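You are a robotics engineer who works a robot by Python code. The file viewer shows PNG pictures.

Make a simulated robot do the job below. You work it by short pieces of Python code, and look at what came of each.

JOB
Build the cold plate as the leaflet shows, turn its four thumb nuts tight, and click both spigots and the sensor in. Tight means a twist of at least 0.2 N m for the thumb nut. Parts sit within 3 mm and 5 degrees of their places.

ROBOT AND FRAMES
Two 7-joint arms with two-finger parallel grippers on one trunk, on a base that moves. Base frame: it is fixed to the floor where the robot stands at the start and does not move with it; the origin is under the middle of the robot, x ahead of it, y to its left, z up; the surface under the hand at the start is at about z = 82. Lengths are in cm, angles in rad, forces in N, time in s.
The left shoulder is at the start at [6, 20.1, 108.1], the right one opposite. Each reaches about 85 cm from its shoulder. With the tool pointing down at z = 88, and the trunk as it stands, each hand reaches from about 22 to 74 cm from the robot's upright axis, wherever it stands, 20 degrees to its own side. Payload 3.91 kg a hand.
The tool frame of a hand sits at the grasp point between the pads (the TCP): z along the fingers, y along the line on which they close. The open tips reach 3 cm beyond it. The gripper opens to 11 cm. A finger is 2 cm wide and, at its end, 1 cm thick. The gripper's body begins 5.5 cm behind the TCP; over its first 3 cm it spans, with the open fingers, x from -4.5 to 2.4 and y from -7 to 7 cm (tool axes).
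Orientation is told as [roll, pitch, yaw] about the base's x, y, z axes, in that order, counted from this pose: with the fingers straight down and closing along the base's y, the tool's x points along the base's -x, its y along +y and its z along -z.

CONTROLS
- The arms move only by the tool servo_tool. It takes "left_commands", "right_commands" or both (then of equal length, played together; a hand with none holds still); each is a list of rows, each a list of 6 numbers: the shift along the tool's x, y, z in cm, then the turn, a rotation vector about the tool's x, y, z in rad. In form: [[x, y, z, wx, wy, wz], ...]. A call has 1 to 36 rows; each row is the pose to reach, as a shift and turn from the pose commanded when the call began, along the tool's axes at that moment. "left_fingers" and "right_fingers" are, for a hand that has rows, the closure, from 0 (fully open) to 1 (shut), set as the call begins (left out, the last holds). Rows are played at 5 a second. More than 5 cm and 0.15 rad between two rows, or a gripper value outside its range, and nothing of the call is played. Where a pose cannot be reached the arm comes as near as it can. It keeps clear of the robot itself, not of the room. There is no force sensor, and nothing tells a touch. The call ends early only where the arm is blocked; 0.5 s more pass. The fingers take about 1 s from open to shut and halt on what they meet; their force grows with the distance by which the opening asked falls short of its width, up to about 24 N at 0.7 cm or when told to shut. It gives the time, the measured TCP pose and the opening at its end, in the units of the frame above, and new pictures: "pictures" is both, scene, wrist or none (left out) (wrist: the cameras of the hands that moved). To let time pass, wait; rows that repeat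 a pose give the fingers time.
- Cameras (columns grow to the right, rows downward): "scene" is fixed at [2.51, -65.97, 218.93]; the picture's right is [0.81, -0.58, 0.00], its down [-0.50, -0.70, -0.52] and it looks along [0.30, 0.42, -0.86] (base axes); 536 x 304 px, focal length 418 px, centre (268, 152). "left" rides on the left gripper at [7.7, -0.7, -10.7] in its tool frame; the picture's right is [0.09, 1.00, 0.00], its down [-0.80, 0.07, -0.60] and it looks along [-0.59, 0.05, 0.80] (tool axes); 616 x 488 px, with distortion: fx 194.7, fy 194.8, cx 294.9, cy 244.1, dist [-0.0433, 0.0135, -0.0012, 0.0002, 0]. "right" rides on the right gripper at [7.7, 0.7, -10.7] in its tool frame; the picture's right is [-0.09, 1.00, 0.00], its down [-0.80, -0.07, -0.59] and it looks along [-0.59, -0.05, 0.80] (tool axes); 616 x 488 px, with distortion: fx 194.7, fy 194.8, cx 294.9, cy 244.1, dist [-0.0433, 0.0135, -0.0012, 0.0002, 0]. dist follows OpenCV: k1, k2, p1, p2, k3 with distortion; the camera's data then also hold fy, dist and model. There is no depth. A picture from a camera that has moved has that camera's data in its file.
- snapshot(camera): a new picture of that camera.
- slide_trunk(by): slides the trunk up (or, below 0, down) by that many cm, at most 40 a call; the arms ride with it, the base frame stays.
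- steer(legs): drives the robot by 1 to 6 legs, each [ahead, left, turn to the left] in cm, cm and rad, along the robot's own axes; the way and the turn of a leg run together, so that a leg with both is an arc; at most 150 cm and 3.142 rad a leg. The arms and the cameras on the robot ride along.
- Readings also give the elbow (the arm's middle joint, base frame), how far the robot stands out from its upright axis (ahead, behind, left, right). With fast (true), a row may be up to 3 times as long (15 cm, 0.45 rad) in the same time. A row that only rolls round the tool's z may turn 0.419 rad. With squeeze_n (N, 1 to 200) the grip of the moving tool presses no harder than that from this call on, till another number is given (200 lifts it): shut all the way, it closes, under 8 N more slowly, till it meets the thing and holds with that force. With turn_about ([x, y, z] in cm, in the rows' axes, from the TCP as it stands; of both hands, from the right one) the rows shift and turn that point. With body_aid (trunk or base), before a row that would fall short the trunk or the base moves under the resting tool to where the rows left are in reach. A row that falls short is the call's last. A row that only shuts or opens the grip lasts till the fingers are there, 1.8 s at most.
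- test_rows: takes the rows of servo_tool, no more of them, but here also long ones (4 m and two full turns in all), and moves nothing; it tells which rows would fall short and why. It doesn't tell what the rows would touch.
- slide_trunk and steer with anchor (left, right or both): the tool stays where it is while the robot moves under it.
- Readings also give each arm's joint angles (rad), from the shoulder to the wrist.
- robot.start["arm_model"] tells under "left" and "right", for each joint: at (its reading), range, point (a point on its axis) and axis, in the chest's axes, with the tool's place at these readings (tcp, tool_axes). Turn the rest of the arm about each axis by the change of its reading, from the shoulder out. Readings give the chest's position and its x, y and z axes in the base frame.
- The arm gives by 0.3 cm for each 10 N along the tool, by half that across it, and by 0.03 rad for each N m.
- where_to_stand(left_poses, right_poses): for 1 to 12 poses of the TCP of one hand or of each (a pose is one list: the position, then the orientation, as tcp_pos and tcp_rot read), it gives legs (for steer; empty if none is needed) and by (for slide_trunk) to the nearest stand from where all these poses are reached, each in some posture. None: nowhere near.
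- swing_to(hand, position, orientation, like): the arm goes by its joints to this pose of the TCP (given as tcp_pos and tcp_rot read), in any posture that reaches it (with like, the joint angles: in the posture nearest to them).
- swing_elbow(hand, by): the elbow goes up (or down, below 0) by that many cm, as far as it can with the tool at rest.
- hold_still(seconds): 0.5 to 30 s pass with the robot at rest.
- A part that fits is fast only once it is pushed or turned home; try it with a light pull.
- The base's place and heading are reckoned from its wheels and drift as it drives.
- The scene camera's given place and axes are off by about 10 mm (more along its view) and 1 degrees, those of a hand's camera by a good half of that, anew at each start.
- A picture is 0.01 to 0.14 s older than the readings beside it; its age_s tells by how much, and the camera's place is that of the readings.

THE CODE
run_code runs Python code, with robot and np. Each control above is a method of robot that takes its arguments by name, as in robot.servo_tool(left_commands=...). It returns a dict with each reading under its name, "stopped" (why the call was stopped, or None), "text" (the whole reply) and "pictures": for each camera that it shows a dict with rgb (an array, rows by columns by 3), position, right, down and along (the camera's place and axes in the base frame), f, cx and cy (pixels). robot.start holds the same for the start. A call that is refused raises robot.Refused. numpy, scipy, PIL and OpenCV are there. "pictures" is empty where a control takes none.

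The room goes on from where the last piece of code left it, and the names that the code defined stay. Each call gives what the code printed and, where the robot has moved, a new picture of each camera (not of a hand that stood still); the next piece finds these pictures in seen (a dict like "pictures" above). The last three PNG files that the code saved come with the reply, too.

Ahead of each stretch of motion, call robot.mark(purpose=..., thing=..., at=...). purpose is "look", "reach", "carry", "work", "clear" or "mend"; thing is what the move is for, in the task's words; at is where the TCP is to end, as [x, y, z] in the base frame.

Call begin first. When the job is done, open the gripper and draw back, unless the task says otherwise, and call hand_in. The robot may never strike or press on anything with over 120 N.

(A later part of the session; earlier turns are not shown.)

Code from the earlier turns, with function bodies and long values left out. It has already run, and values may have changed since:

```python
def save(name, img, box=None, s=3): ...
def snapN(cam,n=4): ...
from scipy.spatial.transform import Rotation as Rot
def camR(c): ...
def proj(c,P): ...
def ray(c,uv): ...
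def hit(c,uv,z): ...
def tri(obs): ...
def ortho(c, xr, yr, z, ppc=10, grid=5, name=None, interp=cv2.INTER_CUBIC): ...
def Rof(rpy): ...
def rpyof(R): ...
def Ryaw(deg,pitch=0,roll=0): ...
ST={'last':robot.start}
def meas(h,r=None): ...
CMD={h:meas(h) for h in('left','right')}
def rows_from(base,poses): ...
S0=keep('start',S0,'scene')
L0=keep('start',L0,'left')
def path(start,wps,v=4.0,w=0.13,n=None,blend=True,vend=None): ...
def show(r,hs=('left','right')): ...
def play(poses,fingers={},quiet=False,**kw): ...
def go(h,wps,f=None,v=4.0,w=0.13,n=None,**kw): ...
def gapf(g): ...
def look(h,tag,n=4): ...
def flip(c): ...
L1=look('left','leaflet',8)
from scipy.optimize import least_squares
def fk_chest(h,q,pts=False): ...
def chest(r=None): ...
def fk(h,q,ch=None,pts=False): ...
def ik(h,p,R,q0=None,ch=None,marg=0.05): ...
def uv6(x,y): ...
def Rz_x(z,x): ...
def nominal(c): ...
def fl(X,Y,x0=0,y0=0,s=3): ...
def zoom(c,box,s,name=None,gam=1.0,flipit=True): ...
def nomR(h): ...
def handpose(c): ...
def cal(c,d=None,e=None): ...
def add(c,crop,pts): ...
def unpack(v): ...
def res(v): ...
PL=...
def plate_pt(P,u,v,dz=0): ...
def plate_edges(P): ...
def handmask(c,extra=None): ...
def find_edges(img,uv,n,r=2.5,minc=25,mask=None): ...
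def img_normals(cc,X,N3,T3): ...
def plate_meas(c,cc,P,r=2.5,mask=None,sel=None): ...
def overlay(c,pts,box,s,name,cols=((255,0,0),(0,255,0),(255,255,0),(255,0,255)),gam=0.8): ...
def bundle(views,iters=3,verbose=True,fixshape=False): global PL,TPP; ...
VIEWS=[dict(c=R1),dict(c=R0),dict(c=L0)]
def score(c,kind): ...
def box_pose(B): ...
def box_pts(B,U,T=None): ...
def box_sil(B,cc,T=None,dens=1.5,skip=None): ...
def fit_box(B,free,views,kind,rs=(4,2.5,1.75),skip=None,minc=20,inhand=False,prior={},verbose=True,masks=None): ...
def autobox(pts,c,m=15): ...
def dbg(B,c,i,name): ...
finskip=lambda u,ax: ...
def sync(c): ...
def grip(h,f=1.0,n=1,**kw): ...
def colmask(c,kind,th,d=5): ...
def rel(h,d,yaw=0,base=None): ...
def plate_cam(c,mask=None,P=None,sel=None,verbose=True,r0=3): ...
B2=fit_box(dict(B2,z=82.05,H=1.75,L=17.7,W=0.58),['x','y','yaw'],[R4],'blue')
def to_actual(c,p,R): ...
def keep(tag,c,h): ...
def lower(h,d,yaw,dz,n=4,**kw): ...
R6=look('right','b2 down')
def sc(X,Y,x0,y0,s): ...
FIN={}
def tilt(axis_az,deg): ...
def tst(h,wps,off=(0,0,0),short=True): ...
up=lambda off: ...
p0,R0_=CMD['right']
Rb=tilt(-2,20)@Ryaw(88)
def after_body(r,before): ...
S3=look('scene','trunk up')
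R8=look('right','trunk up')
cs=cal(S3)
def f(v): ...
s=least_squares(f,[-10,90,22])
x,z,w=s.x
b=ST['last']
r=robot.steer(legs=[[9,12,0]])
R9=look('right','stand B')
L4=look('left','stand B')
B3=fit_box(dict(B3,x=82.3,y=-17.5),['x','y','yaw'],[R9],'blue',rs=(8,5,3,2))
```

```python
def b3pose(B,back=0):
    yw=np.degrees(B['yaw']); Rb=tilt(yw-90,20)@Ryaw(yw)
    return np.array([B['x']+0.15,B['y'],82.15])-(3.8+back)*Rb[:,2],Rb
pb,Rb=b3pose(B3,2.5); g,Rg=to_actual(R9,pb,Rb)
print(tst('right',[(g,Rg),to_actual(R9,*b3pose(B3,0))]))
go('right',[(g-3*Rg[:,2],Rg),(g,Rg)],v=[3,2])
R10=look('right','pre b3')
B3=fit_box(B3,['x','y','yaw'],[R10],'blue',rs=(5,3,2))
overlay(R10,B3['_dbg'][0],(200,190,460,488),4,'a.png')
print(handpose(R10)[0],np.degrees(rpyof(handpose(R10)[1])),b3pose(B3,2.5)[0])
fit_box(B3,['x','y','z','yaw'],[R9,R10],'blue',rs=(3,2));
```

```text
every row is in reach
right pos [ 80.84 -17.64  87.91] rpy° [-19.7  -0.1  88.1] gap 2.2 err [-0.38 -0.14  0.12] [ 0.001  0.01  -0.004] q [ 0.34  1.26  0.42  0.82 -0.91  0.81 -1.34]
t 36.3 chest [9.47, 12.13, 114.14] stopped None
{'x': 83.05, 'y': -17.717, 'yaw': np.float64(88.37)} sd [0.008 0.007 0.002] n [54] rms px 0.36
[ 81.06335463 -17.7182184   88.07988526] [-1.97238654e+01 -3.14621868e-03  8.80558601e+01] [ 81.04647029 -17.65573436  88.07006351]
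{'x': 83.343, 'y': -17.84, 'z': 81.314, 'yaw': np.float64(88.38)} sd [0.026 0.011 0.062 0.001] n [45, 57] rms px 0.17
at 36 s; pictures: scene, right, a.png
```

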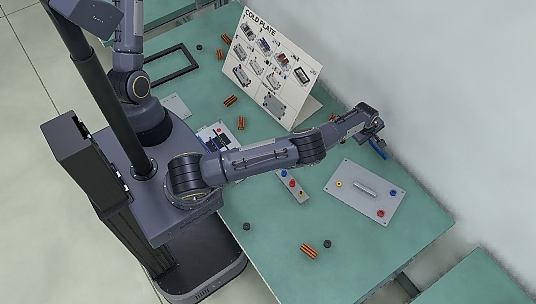

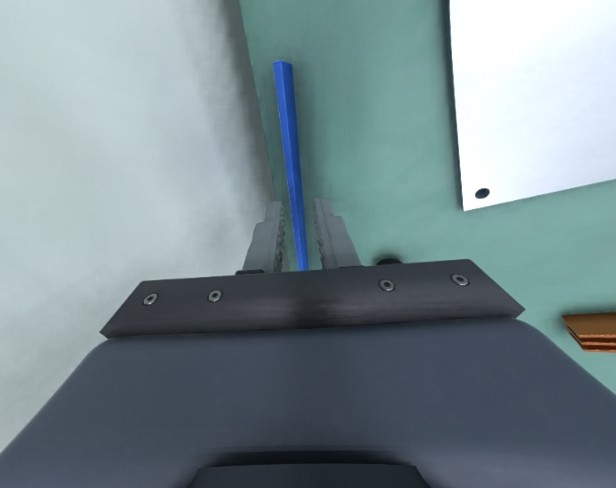

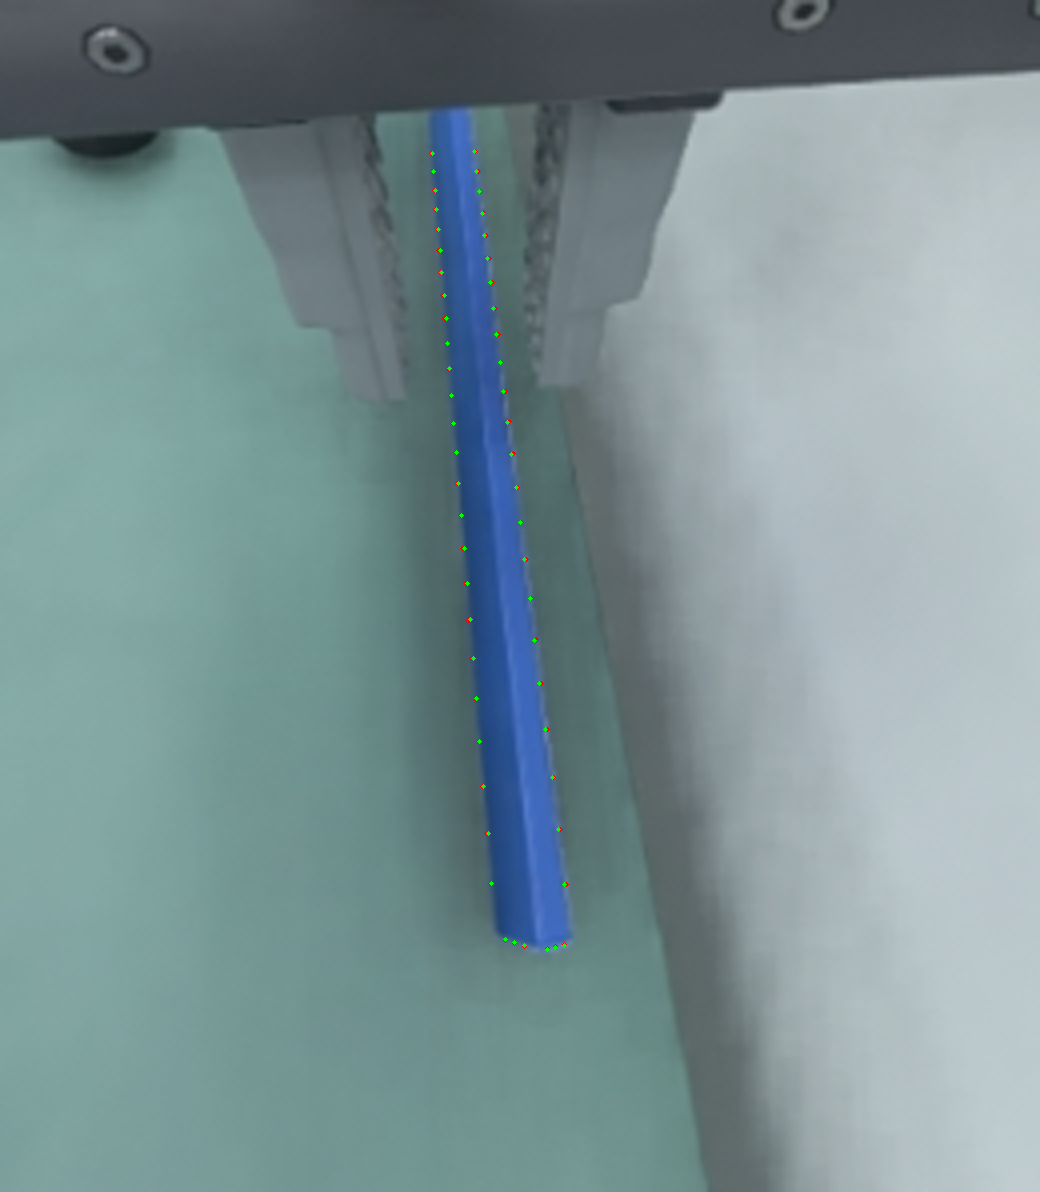

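```python
def blob(c,uv,r=6,kind='dark'):
    s=score(c,kind); u,v=int(round(uv[0])),int(round(uv[1])); w=s[v-r:v+r+1,u-r:u+r+1]
    bg=np.median(np.r_[w[0],w[-1],w[:,0],w[:,-1]]); w=np.clip((w-bg)/(w.max()-bg),0,1); w=np.clip((w-0.3)/0.4,0,1)
    yy,xx=np.mgrid[-r:r+1,-r:r+1]; return np.array([u+(w*xx).sum()/w.sum(),v+(w*yy).sum()/w.sum()])
a=blob(R9,(382,161),6); b=blob(R10,(482,193),10); print(a,b)
print('stand B',tri([(cal(R9),a),(cal(R10),b)]))
print('stand A',tri([(cal(R8),blob(R8,(311,242),3)),(cal(L0,None,L0['e']),fl(1391,267,0,150,3))]))
for z in(82.5,82.65,82.8): print(hit(cal(R9),a,z).round(2),hit(cal(R10),b,z).round(2))
```

```text
[381.64712916 161.06520264] [481.87208287 192.97246869]
stand B (array([ 70.27830472, -18.41957253,  82.58297956]), [array([-0.2,  0.4]), array([ 0.4, -0.6])])
stand A (array([ 70.00890638, -18.6401953 ,  82.77852245]), [array([ 0.7, -0.3]), array([0.1, 0.4])])
[ 70.26 -18.44  82.5 ] [ 70.25 -18.35  82.5 ]
[ 70.27 -18.48  82.65] [ 70.32 -18.41  82.65]
[ 70.27 -18.51  82.8 ] [ 70.39 -18.47  82.8 ]
at 36 s; pictures: none, as the robot has not moved
```

```python
pb,Rb=b3pose(B3,0); g,Rg=to_actual(R10,pb,Rb)
go('right',[(g,Rg)],v=0.8)
r=grip('right')
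R11=look('right','b3 gripped',2)
print(handpose(R11)[0],pb)
zoom(R11,(200,190,460,488),4,'a.png');
```

```text
right pos [ 81.68 -17.79  85.64] rpy° [-20.3  -0.1  88.5] gap 2.2 err [-0.37 -0.32  0.21] [ 0.002  0.004 -0.001] q [ 0.35  1.33  0.42  0.74 -0.91  0.79 -1.38]
t 37.5 chest [9.48, 12.13, 114.14] stopped None
right pos [ 81.66 -17.76  85.65] rpy° [-20.3  -0.1  88.5] gap 0.49 err [-0.39 -0.29  0.22] [ 0.002  0.004 -0.001] q [ 0.34  1.33  0.42  0.74 -0.91  0.79 -1.38]
t 38.3 chest [9.48, 12.13, 114.14] stopped None
[ 81.66827365 -17.88197007  85.57725257] [ 81.90117362 -17.68009295  85.72083196]
at 38 s; pictures: scene, right, a.png
```

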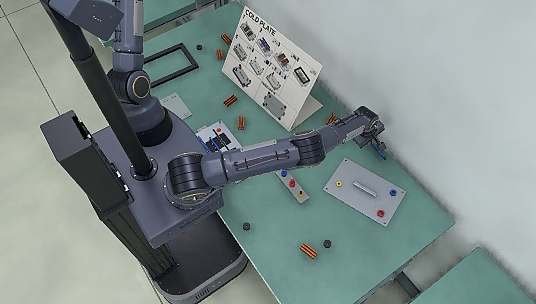

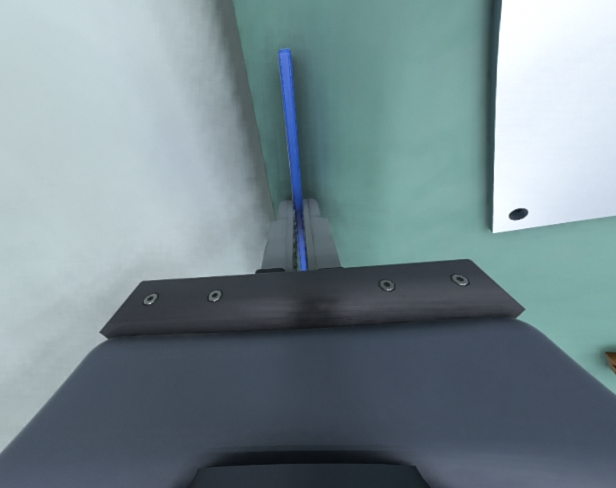

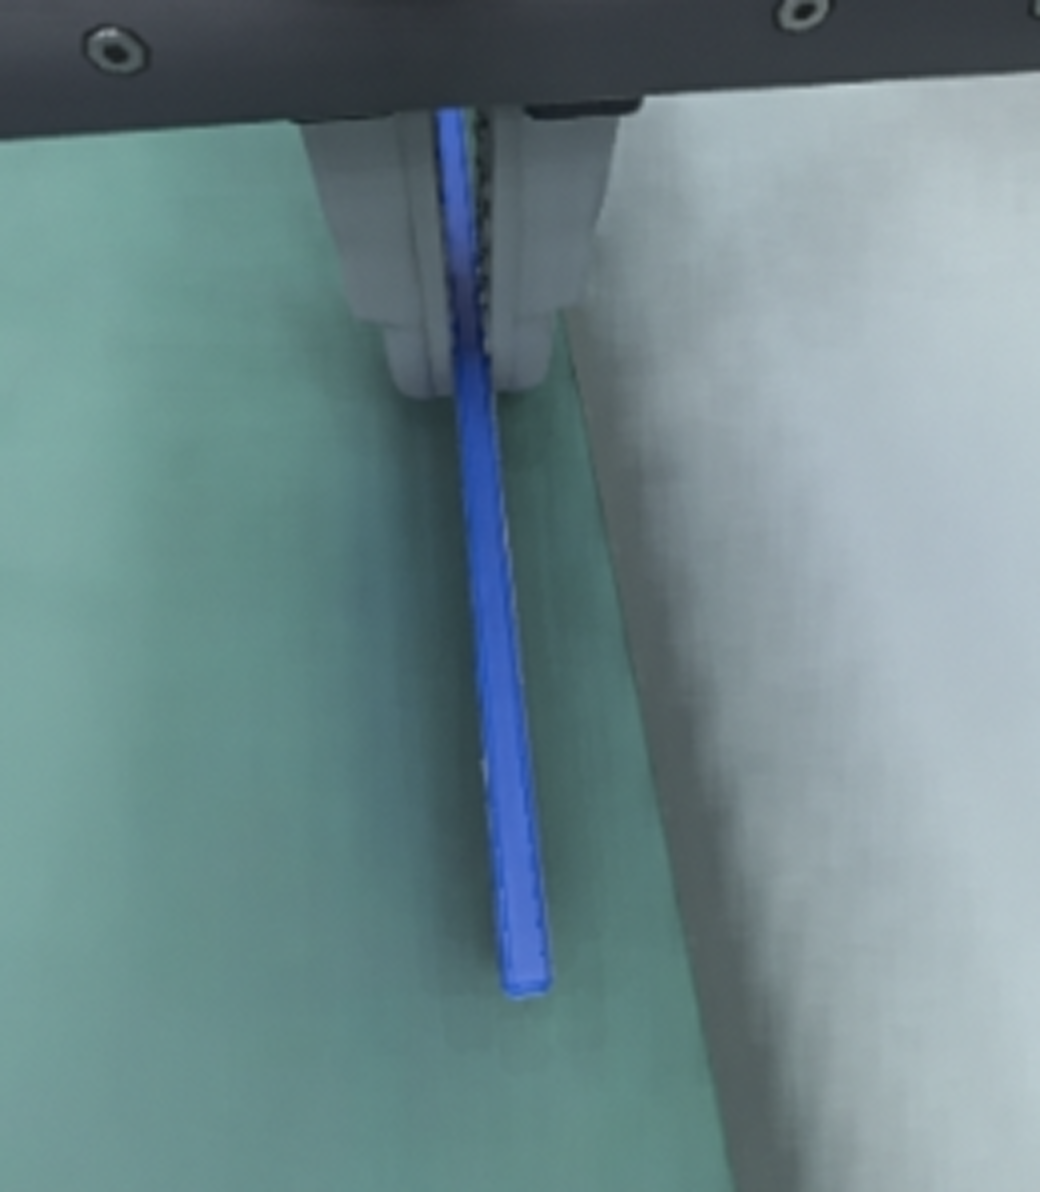

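```python
t=plate_pt(PL,PL['go'],PL['lp'])+[0.3,0.1,0]; yw=90.1
robot.mark(purpose='carry',thing='third baffle to the far groove',at=[t[0],t[1],86.7])
g,Rg=CMD['right']
wp=[(g-4*Rg[:,2],Rg),([73,-17,94],tilt(0,16)@Ryaw(88.5)),([55,-10,95],tilt(0,4)@Ryaw(yw)),([41,8,94],Ryaw(yw)),([t[0],t[1],91],Ryaw(yw)),([t[0],t[1],88.0],Ryaw(yw))]
pr=path(CMD['right'],wp,v=[2.5,4,4.8,4.5,3,1.5]); print(robot.test_rows(right_commands=rows_from(CMD['right'],pr))['text'])
r=play({'right':pr})
R12=look('right','b3 hover')
def plate_locate(c,P,mask=None,sel=None):
    P=dict(P)
    for r in(7,5,3,2):
        cc=cal(c); idx,M,n=plate_meas(c,cc,P,r,mask,sel); E=plate_edges(P)
        def f(x):
            Q=dict(P,x=x[0],y=x[1],yaw=x[2]); return (((proj(cc,plate_pt(Q,E[idx,0],E[idx,1]))-M)*n).sum(1)-0.2*(E[idx,4]!=2))/0.3
        s=least_squares(f,[P['x'],P['y'],P['yaw']],loss='cauchy',f_scale=r); P.update(x=s.x[0],y=s.x[1],yaw=s.x[2])
    print('plate',np.round(s.x,4),'n',len(idx),'rms %.2f'%(0.3*np.sqrt(np.mean(s.fun**2)))); return P
m=colmask(R12,'blue',35,3); selB=lambda E:~(E[:,4]==1)
PB=plate_locate(R12,dict(PL,x=PL['x']+0.3,y=PL['y']+0.1),m,selB)
hp=plate_cam(R12,m,PB,selB)
Bh=fit_box(dict(B2,x=hp[0][0],y=hp[0][1],z=hp[0][2]-3.65,yaw=rpyof(hp[1])[2]),['x','y','W','yaw'],[R12],'blue',rs=(4,3,2))
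print('target',plate_pt(PB,PB['go'],PB['lp']),90+np.degrees(PB['yaw']))
E=plate_edges(PB)
overlay(R12,[proj(cal(R12,None,R12['e']),plate_pt(PB,E[:,0],E[:,1])),Bh['_dbg'][0][1]],(120,200,420,488),5,'a.png')
```

```text
every row is in reach
right pos [36.45 12.66 88.41] rpy° [ 0.5 -0.2 89.8] gap 0.49 err [-0.38 -0.08  0.41] [ 0.003  0.008 -0.005] q [-0.45  0.99  0.25  2.18 -1.21  0.52  0.26]
t 42.6 chest [9.37, 12.2, 114.34] stopped None
plate [ 3.34916e+01  1.11646e+01 -4.10000e-03] n 87 rms 0.87
plate fit n 85 rms px 0.12 hand [36.64  12.634 88.428] [ 0.35 -0.29 89.79] raw [36.56 12.65 88.26]
{'x': 36.606, 'y': 12.724, 'W': 0.56, 'yaw': np.float64(89.52)} sd [0.013 0.006 0.008 0.002] n [23] rms px 0.11
target [36.69587487 12.6489361  83.42557276] 89.76289327368772
at 43 s; pictures: scene, right, a.png
```

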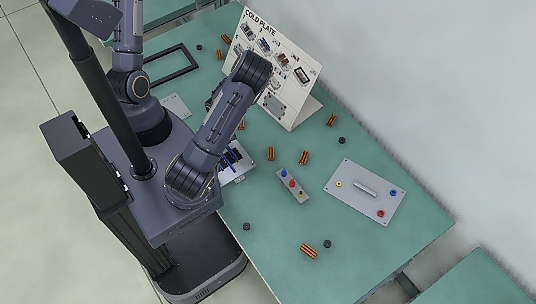

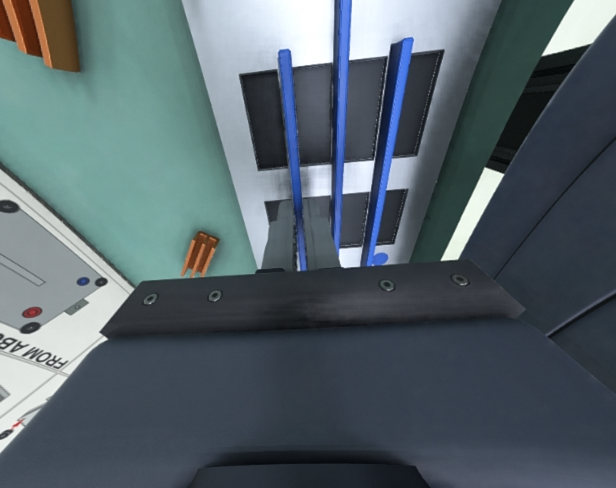

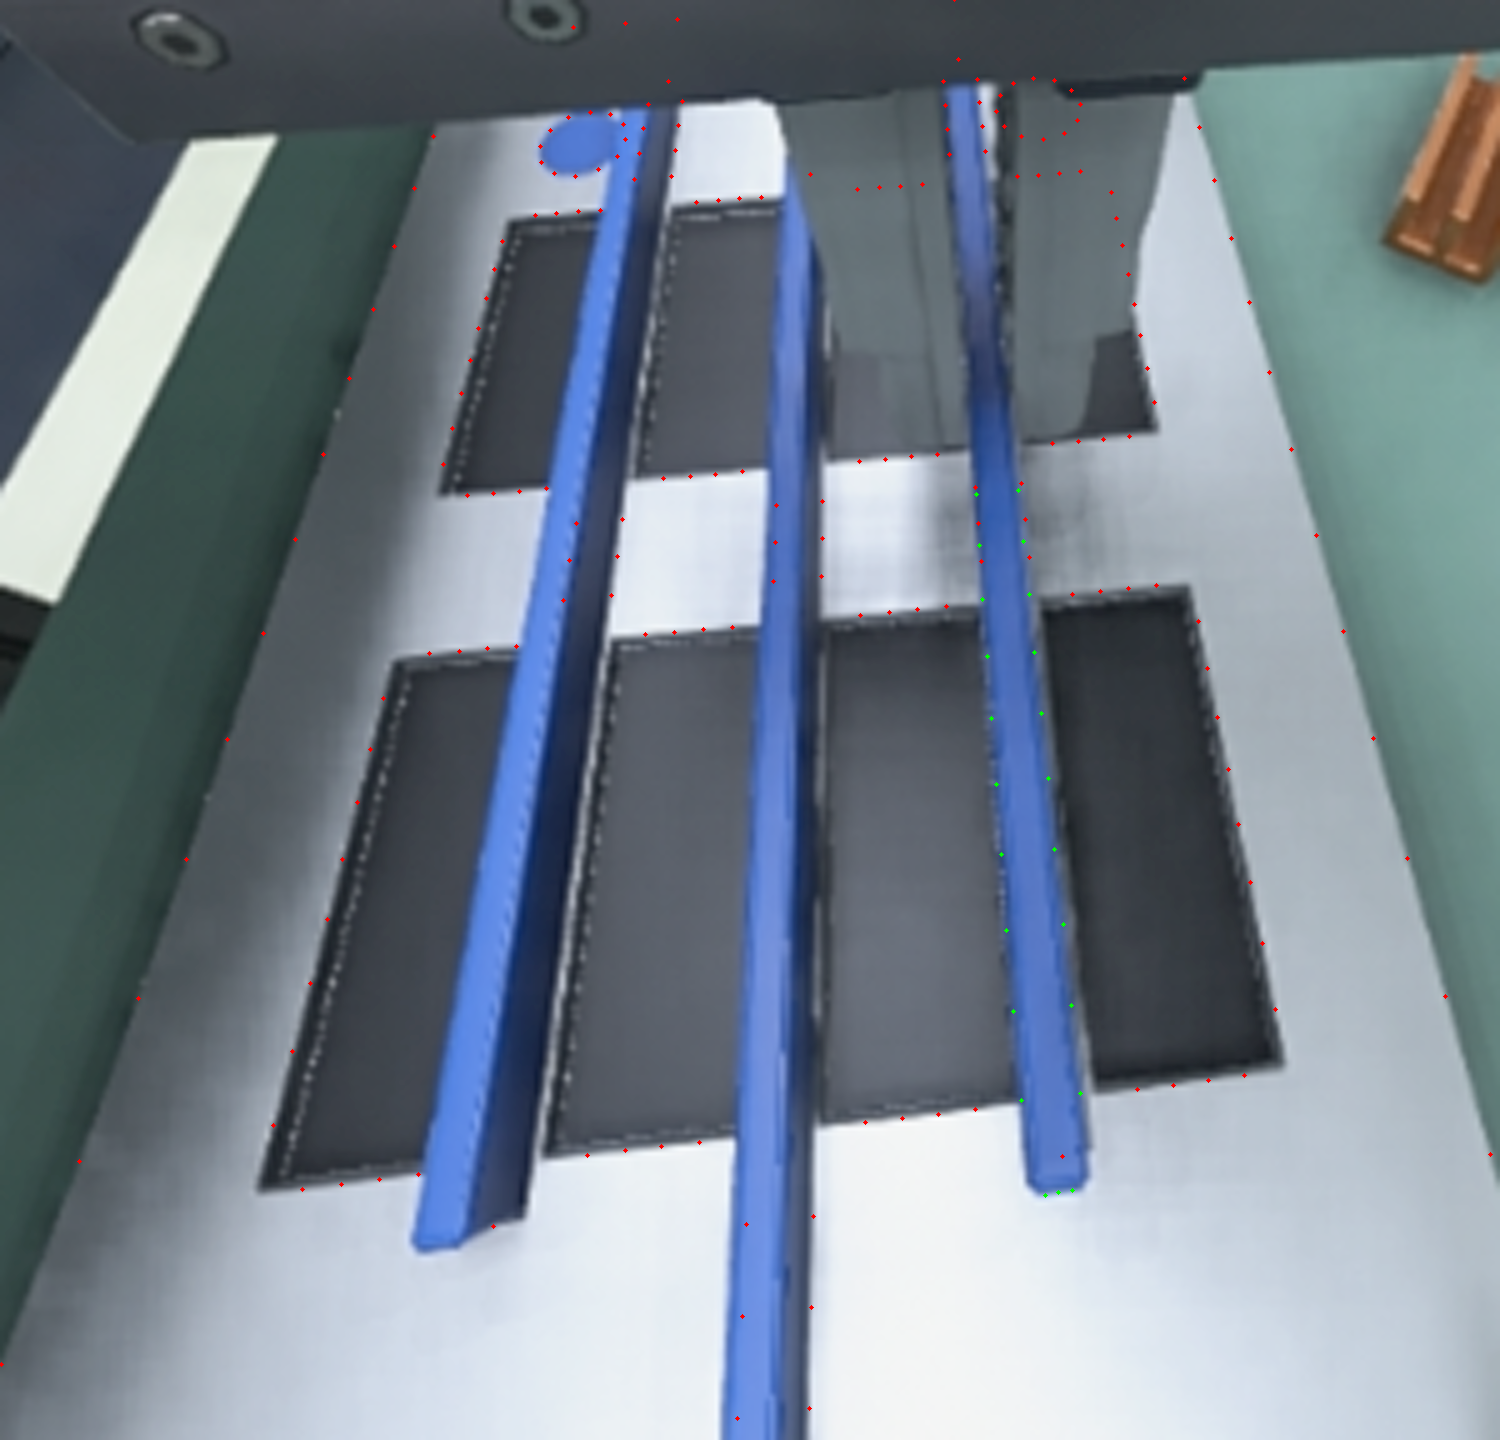

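```python
def seat(c,obj_xy,obj_yaw,tgt_xy,tgt_yaw,z_hand,fr=(0.4,0.65,0.85,1.0),level=True):
    """rows that take a held thing, seen in c, down onto its place"""
    hp,hR=c['hp']; dy=tgt_yaw-obj_yaw
    Rz=Rot.from_euler('z',dy).as_matrix()
    R=Ryaw(np.degrees(rpyof(hR)[2]+dy)) if level else Rz@hR
    ob=np.array([obj_xy[0],obj_xy[1],hp[2]-3.0]); loc=hR.T@(ob-hp)
    out=[]
    for k in fr:
        z=hp[2]+(z_hand-hp[2])*k; p=np.array([tgt_xy[0],tgt_xy[1],0])-R@loc; p[2]=z
        out.append(to_actual(c,p,R))
    return out
t=plate_pt(PB,PB['go']-0.01,PB['lp'])
r=play({'right':seat(R12,(Bh['x'],Bh['y']),Bh['yaw'],t[:2],np.pi/2+PB['yaw'],86.6,fr=(0.3,0.55,0.75,0.9,1))})
R13=look('right','b3 down')
m=colmask(R13,'blue',35,3); hp=plate_cam(R13,m,PB,selB)
Bh=fit_box(dict(B2,x=hp[0][0],y=hp[0][1],z=hp[0][2]-3.68,yaw=rpyof(hp[1])[2]),['x','y','W','yaw'],[R13],'blue',rs=(4,3,2))
def baffle_top(P,k,z0=-0.4,H=1.8):
    u0=P['go']*(1 if k else -1); us=np.linspace(-8.85,8.85,40)+u0
    return np.concatenate([plate_pt(P,us,np.full(40,k*P['lp']+e*0.28),z0+H) for e in(1,-1)])
cc=cal(R13,None,R13['e'])
overlay(R13,[proj(cc,baffle_top(PB,k)) for k in(-1,0,1)],(120,200,420,488),5,'a.png')
```

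```text
right pos [36.43 12.46 86.6 ] rpy° [ 0.   0.1 90.3] gap 0.49 err [-0.47 -0.21  0.43] [ 0.004  0.006 -0.001] q [-0.48  1.04  0.2   2.17 -1.28  0.48  0.33]
t 43.9 chest [9.36, 12.22, 114.35] stopped None
plate fit n 77 rms px 0.13 hand [36.68  12.522 86.742] [-1.000e-02 -6.000e-02  9.022e+01] raw [36.65 12.41 86.66]
{'x': 36.66, 'y': 12.601, 'W': 0.551, 'yaw': np.float64(89.85)} sd [0.012 0.006 0.008 0.002] n [27] rms px 0.15
at 44 s; pictures: scene, right, a.png
```

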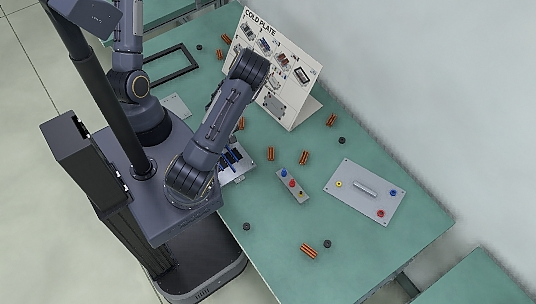

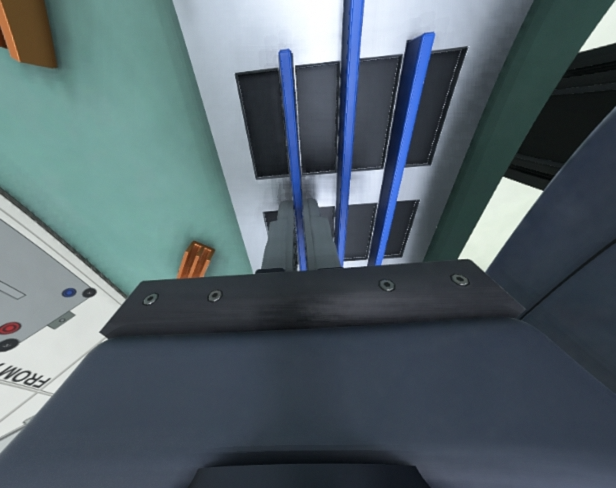

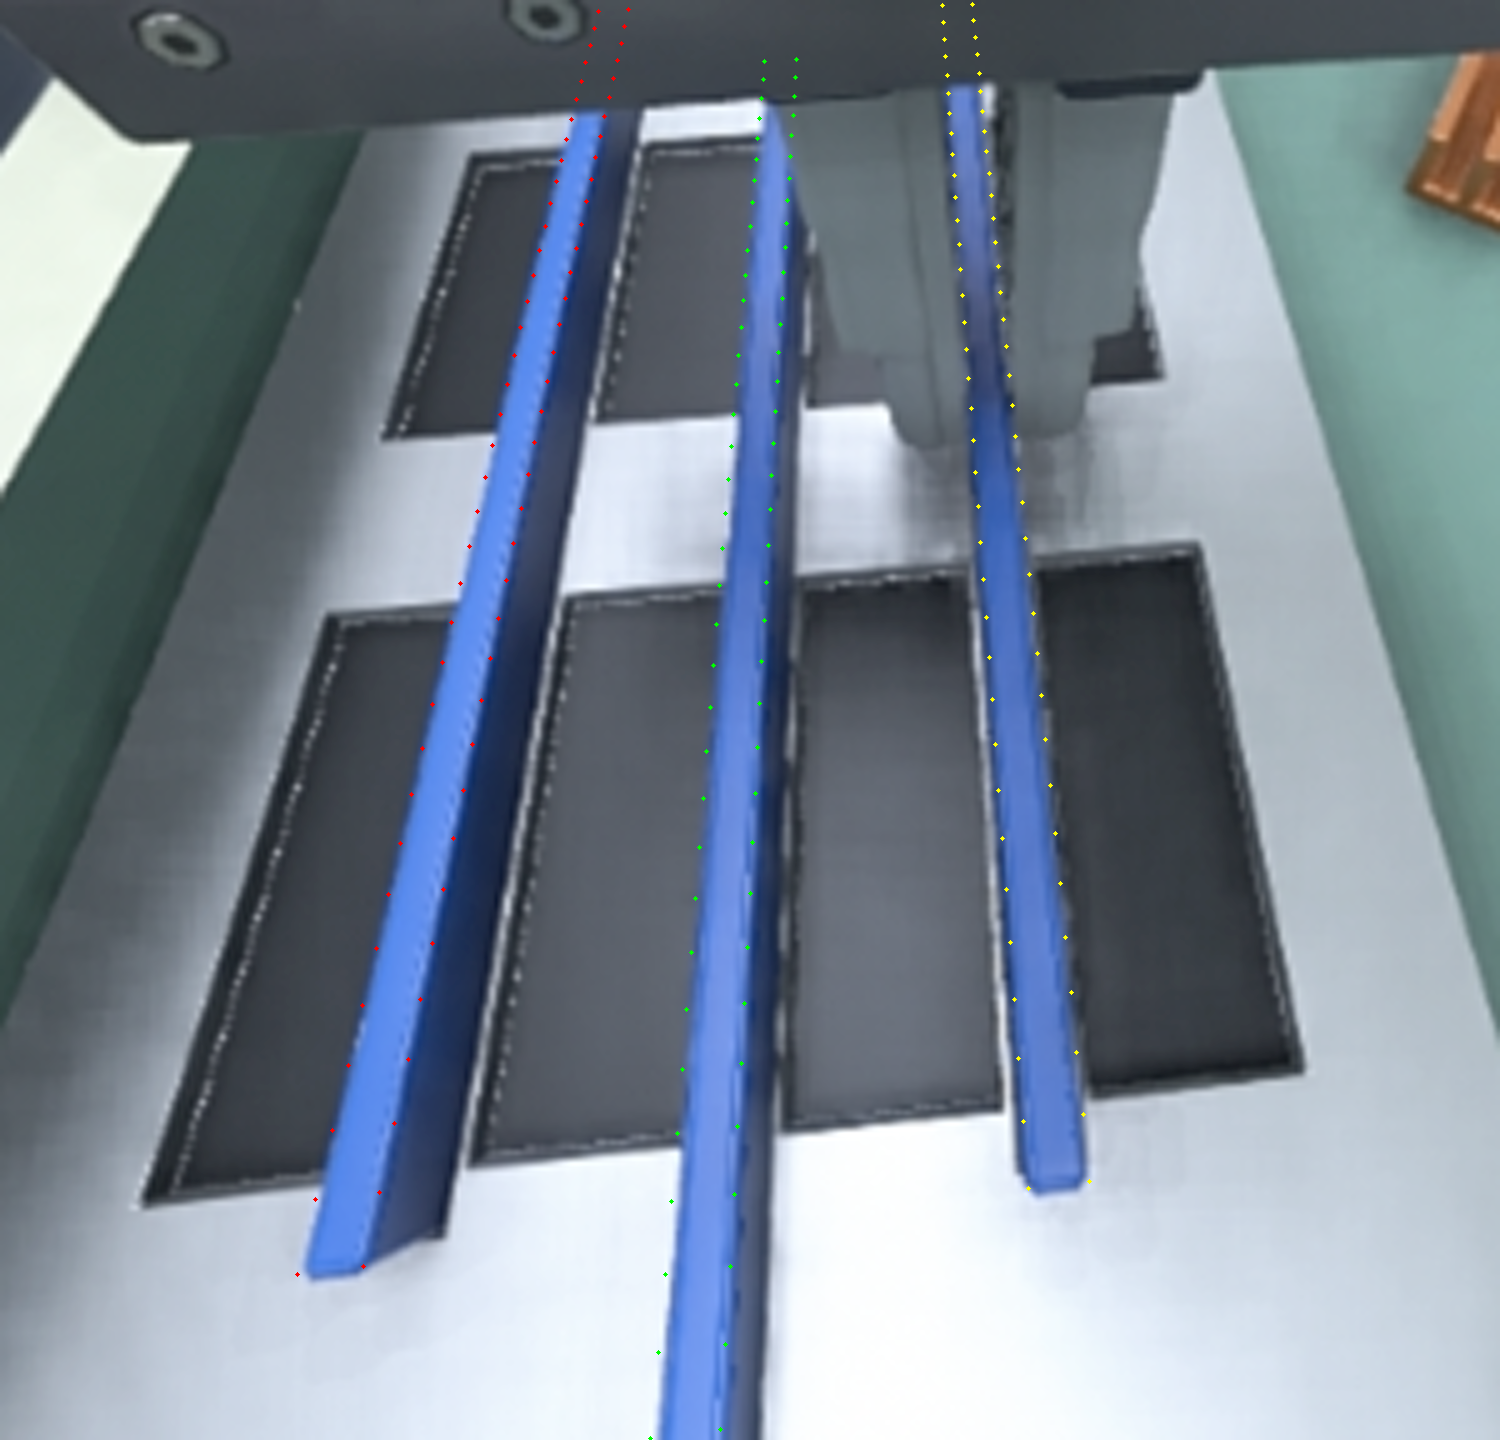

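```python
print('leaflet top right',tri([(cal(L1),fl(1495,137,60,190,3.4)),(cal(S0),sc(905,530,210,0,8))]))
print('leaflet top left',tri([(cal(L1),fl(266,92,60,190,3.4)),(cal(S0),sc(280,45,210,0,8))]))
OFFB=np.array([0.25,0.05,0])
for k in 'gh':
    FIN[k]=fit_box(dict(FIN[k],x=FIN[k]['x']+.25),['x','y','yaw'],[L4],'orange',skip=finskip,rs=(5,3,2))
def finpose(F,hand_yaw,back=0.0,tl=0.0,up=0.0):
    """hand pose that grips fin F by its ends; hand_yaw picks the nearer of the two turns"""
    y=np.degrees(F['yaw'])+90; y+=180*np.round((hand_yaw-y)/180)
    R=tilt(y,tl)@Ryaw(y); tip=np.array([F['x'],F['y'],82.05+0.65+np.sin(np.radians(abs(tl)))])
    if tl: tip[:2]+=np.tan(np.radians(tl))*0.45*np.array([np.cos(np.radians(y)),np.sin(np.radians(y))])
    return tip-(3+back)*R[:,2]+[0,0,up],R
Ff=dict(FIN['f'],x=FIN['f']['x']+.25,y=FIN['f']['y']+.05)
pf,Rf=finpose(Ff,115,3.0,7); ph,Rh=finpose(FIN['h'],0,3.0)
p0,R0_=CMD['right']
wr=[(p0+[0,0,3.5],R0_),([43,6,94],R0_),([58,-6,95],Ryaw(100)),(pf+[-2,-1.5,4],Rf),(pf+[0.3,0,0],Rf)]
pr=path(CMD['right'],wr,v=[2.5,4,4.8,4.5,2.5]); pl=path(CMD['left'],[(ph+[-2,1,6],Rh),(ph,Rh)],v=[3,2],n=len(pr)-6)
print(len(pr),robot.test_rows(right_commands=rows_from(CMD['right'],pr),left_commands=rows_from(CMD['left'],[CMD['left']]*6+pl))['text'])
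q=ST['last']['right_joint angles']
for p_,R_ in pr[-8:]:
    q,e=ik('right',p_,R_,q); print(np.round(fk('right',q,pts=True)[2][[3,5]],1).tolist())
```

```text
leaflet top right (array([ 75.24080309,   5.85953892, 108.44286591]), [array([0.9, 1.5]), array([-0.2,  0.6])])
leaflet top left (array([ 70.32422754,  47.80641298, 108.41966633]), [array([-1.8,  0. ]), array([-0.4, -0.1])])
{'x': 59.56, 'y': 54.667, 'yaw': np.float64(67.69)} sd [0.024 0.023 0.019] n [25] rms px 0.43
{'x': 66.846, 'y': 60.475, 'yaw': np.float64(89.83)} sd [0.021 0.024 0.014] n [23] rms px 0.16
16 every row is in reach
[[38.8, -22.1, 134.0], [58.0, -6.0, 115.5]]
[[41.1, -21.7, 131.3], [62.5, -5.9, 115.0]]
[[43.3, -20.6, 128.3], [66.9, -5.8, 114.4]]
[[45.4, -18.8, 125.0], [71.4, -5.7, 113.8]]
[[47.5, -15.6, 121.1], [76.0, -5.5, 113.3]]
[[48.5, -12.9, 118.2], [77.9, -4.9, 111.6]]
[[48.9, -10.8, 115.8], [78.8, -4.3, 109.9]]
[[49.0, -9.3, 114.3], [79.3, -4.0, 109.1]]
at 44 s; pictures: scene
```

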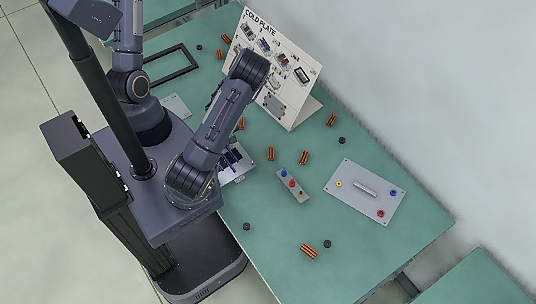

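```python
for tl in(7,4,0):
  for dx in(0.3,0.8,1.3,2):
    p1,R1_=finpose(Ff,115,0,tl)
    ps=pr+[(p1+[dx,0,1.5],R1_),(p1+[dx,0,0],R1_)]
    print(tl,dx,robot.test_rows(right_commands=rows_from(CMD['right'],ps))['text'][:150])
```

```text
7 0.3 every row is in reach
7 0.8 every row is in reach
7 1.3 every row is in reach
7 2 right hand would fall short: row 17, 18 (row 17: joint 4 at its end (1 is at the shoulder); short by 0.8 cm and 0.0 rad; no clear posture reaches the 
4 0.3 every row is in reach
4 0.8 every row is in reach
4 1.3 every row is in reach
4 2 right hand would fall short: row 18 (row 18: joint 4 at its end (1 is at the shoulder); short by 0.8 cm and 0.0 rad; the last pose is in reach with th
0 0.3 every row is in reach
0 0.8 every row is in reach
0 1.3 every row is in reach
0 2 every row is in reach
at 44 s; pictures: scene
```

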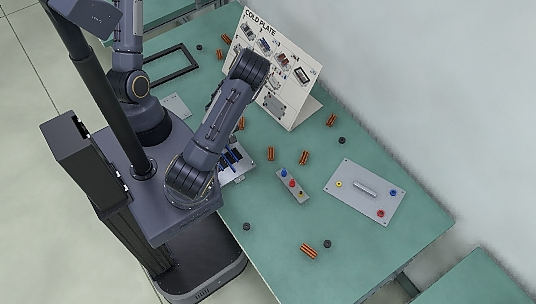

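```python
def release(h,gap,lift=4.0,wait=3,thing='',dz0=0.1):
    robot.mark(purpose='clear',thing=thing,at=(CMD[h][0]+[0,0,lift]).tolist())
    ps=[rel(h,[0,0,dz0*(i+1)/wait]) for i in range(wait)]+[rel(h,[0,0,lift*k]) for k in(0.12,0.4,0.75,1.0)]
    return play({h:ps},{h:gapf(gap)},quiet=True)
release('right',2.0,thing='third baffle')
pf,Rf=finpose(Ff,115,3.0,4)
robot.mark(purpose='reach',thing='fin blocks',at=pf.tolist())
wr=[([44,5,94],Ryaw(92)),([58,-6,95],Ryaw(100)),(pf+[-2.5,-1.5,4],Rf),(pf+[0.3,0.1,-0.1],Rf)]
pr=path(CMD['right'],wr,v=[4,4.8,4.5,2.5]); pl=path(CMD['left'],[(ph+[-2,1,6],Rh),(ph,Rh)],v=[3,2],n=len(pr))
r=play({'right':pr,'left':pl},{'right':gapf(7.5),'left':gapf(7.5)})
R14=look('right','pre f'); L5=look('left','pre h')
Ff=fit_box(Ff,['x','y','yaw'],[R14],'orange',skip=finskip,rs=(7,5,3,2))
Fh=fit_box(FIN['h'],['x','y','yaw'],[L5],'orange',skip=finskip,rs=(7,5,3,2))
overlay(R14,Ff['_dbg'][0],(220,200,420,380),7,'a.png');overlay(L5,Fh['_dbg'][0],(220,200,420,380),7,'b.png')
print(handpose(R14)[0],handpose(L5)[0])
```

```text
right pos [77.87 -1.58 88.78] rpy° [  0.3  -4.2 114.6] gap 7.48 err [-0.26 -0.26  0.12] [ 0.     0.007 -0.001] q [ 0.05  1.48  0.5   0.44 -0.8   1.36 -1.76]
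left pos [66.61 60.56 89.05] rpy° [0.  0.2 0. ] gap 7.53 err [-0.24  0.08  0.35] [0.    0.004 0.003] q [ 0.45  1.06 -0.13  0.88 -0.22  1.05 -0.41]
t 50.3 chest [9.45, 12.19, 114.24] stopped None
{'x': 77.268, 'y': -1.114, 'yaw': np.float64(24.71)} sd [0.014 0.009 0.005] n [22] rms px 0.13
{'x': 66.78, 'y': 60.452, 'yaw': np.float64(90.16)} sd [0.008 0.017 0.006] n [22] rms px 0.12
[77.83040747 -1.46694632 88.91676366] [66.64087853 60.49031785 89.01279407]
at 50 s; pictures: scene, right, left, a.png, b.png
```

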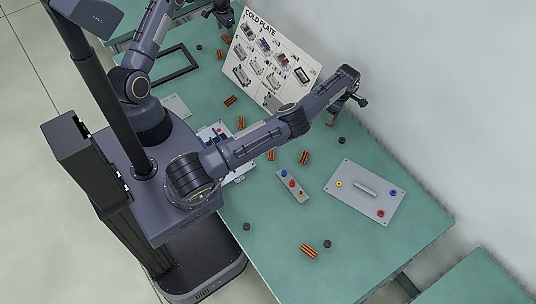

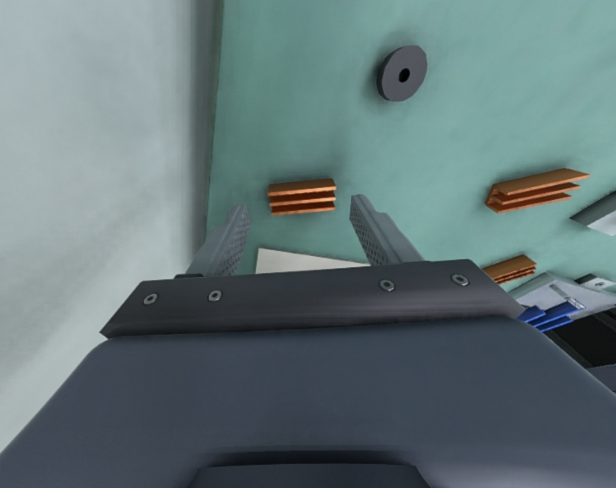

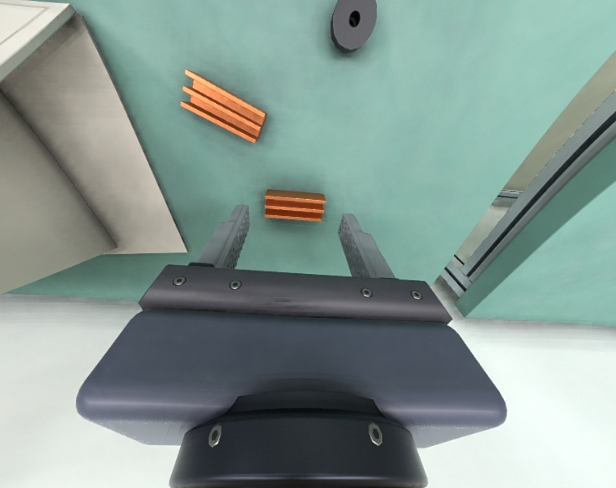

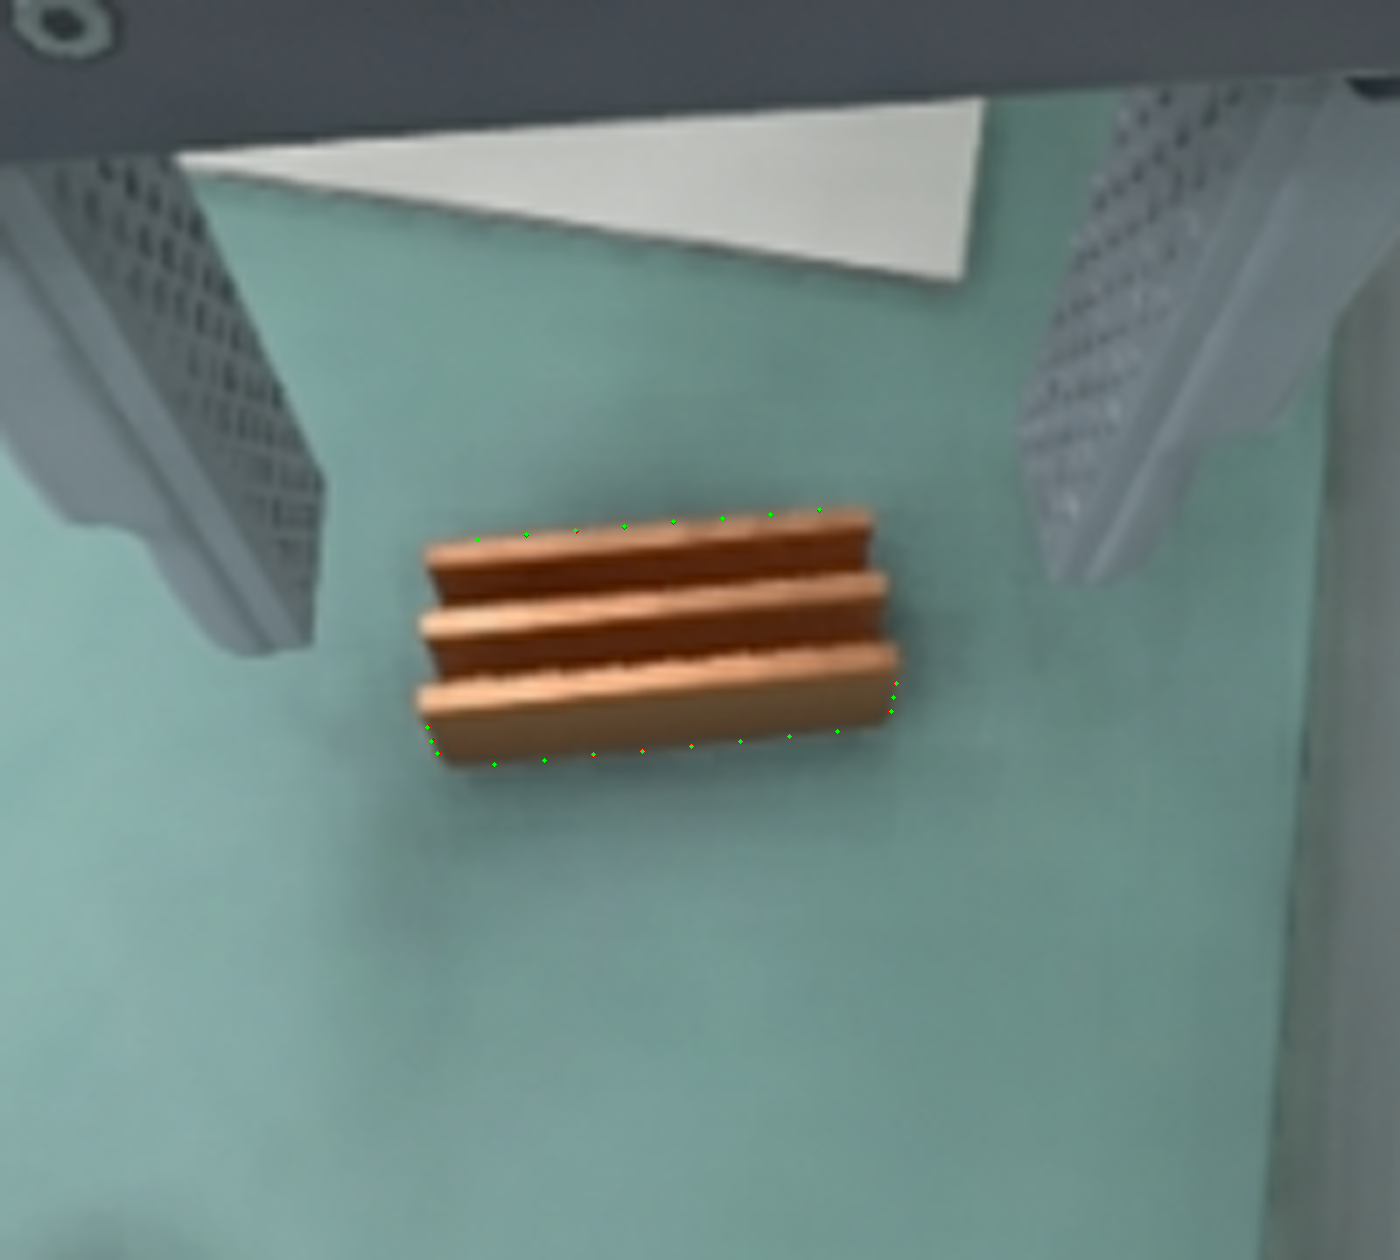

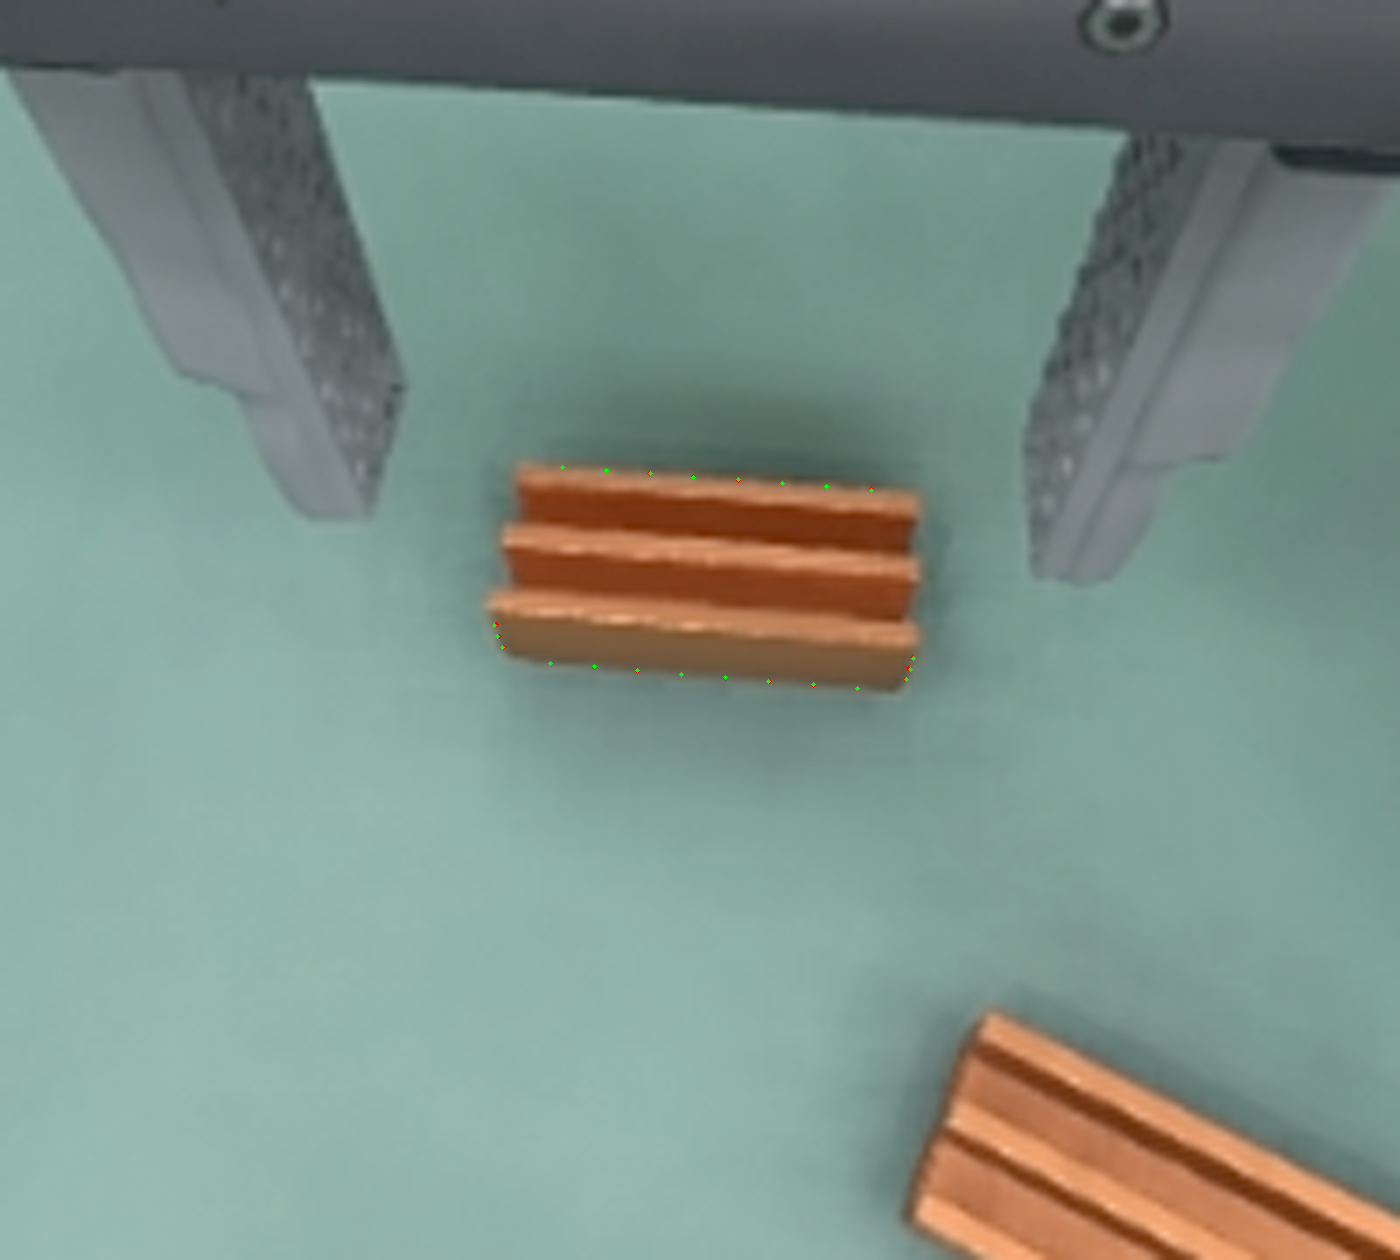

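```python
gr=to_actual(R14,*finpose(Ff,115,0,4)); gl=to_actual(L5,*finpose(Fh,0,0))
robot.mark(purpose='reach',thing='fin blocks',at=gr[0].tolist())
def two_stage(h,g,dz=1.8,n=6):
    return path(CMD[h],[(g[0]+[0,0,dz],g[1]),g],v=[1.0,0.9],n=n)
r=play({'right':two_stage('right',gr),'left':two_stage('left',gl)},{'right':gapf(6.8),'left':gapf(6.8)})
r=play({'right':[CMD['right']],'left':[CMD['left']]},{'right':1,'left':1})
R15=look('right','f gripped'); L6=look('left','h gripped')
print(handpose(R15)[0],handpose(L6)[0],finpose(Ff,115,0,4)[0],finpose(Fh,0,0)[0])
zoom(R15,(240,220,400,340),9,'a.png');zoom(L6,(240,220,400,340),9,'b.png');
```

```text
right pos [77.2  -1.45 85.61] rpy° [  0.2  -3.8 114.6] gap 6.82 err [-0.44 -0.32  0.11] [-0.002  0.01  -0.001] q [ 0.07  1.51  0.48  0.49 -0.81  1.29 -1.74]
left pos [66.78 60.51 85.85] rpy° [-0.1 -0.3 -0.1] gap 6.83 err [-0.21  0.07  0.46] [-0.002 -0.    -0.005] q [ 0.47  1.12 -0.13  0.86 -0.22  1.   -0.41]
t 52.0 chest [9.44, 12.18, 114.24] stopped None
right pos [77.27 -1.31 85.7 ] rpy° [ 1.000e-01 -3.400e+00  1.146e+02] gap 5.58 err [-0.37 -0.18  0.2 ] [-0.008  0.004 -0.001] q [ 0.07  1.5   0.47  0.51 -0.81  1.28 -1.73]
left pos [66.89 60.54 85.73] rpy° [ 0.1 -0.3 -0.1] gap 5.58 err [-0.1   0.1   0.34] [ 0.    -0.    -0.005] q [ 0.47  1.13 -0.13  0.85 -0.22  1.   -0.41]
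t 53.2 chest [9.44, 12.18, 114.24] stopped None
[77.27009264 -1.31995392 85.76700616] [66.88605233 60.51895069 85.67467676] [77.34264758 -1.27553923 85.76244862] [66.78033826 60.45186169 85.7       ]
at 53 s; pictures: scene, right, left, a.png, b.png
```

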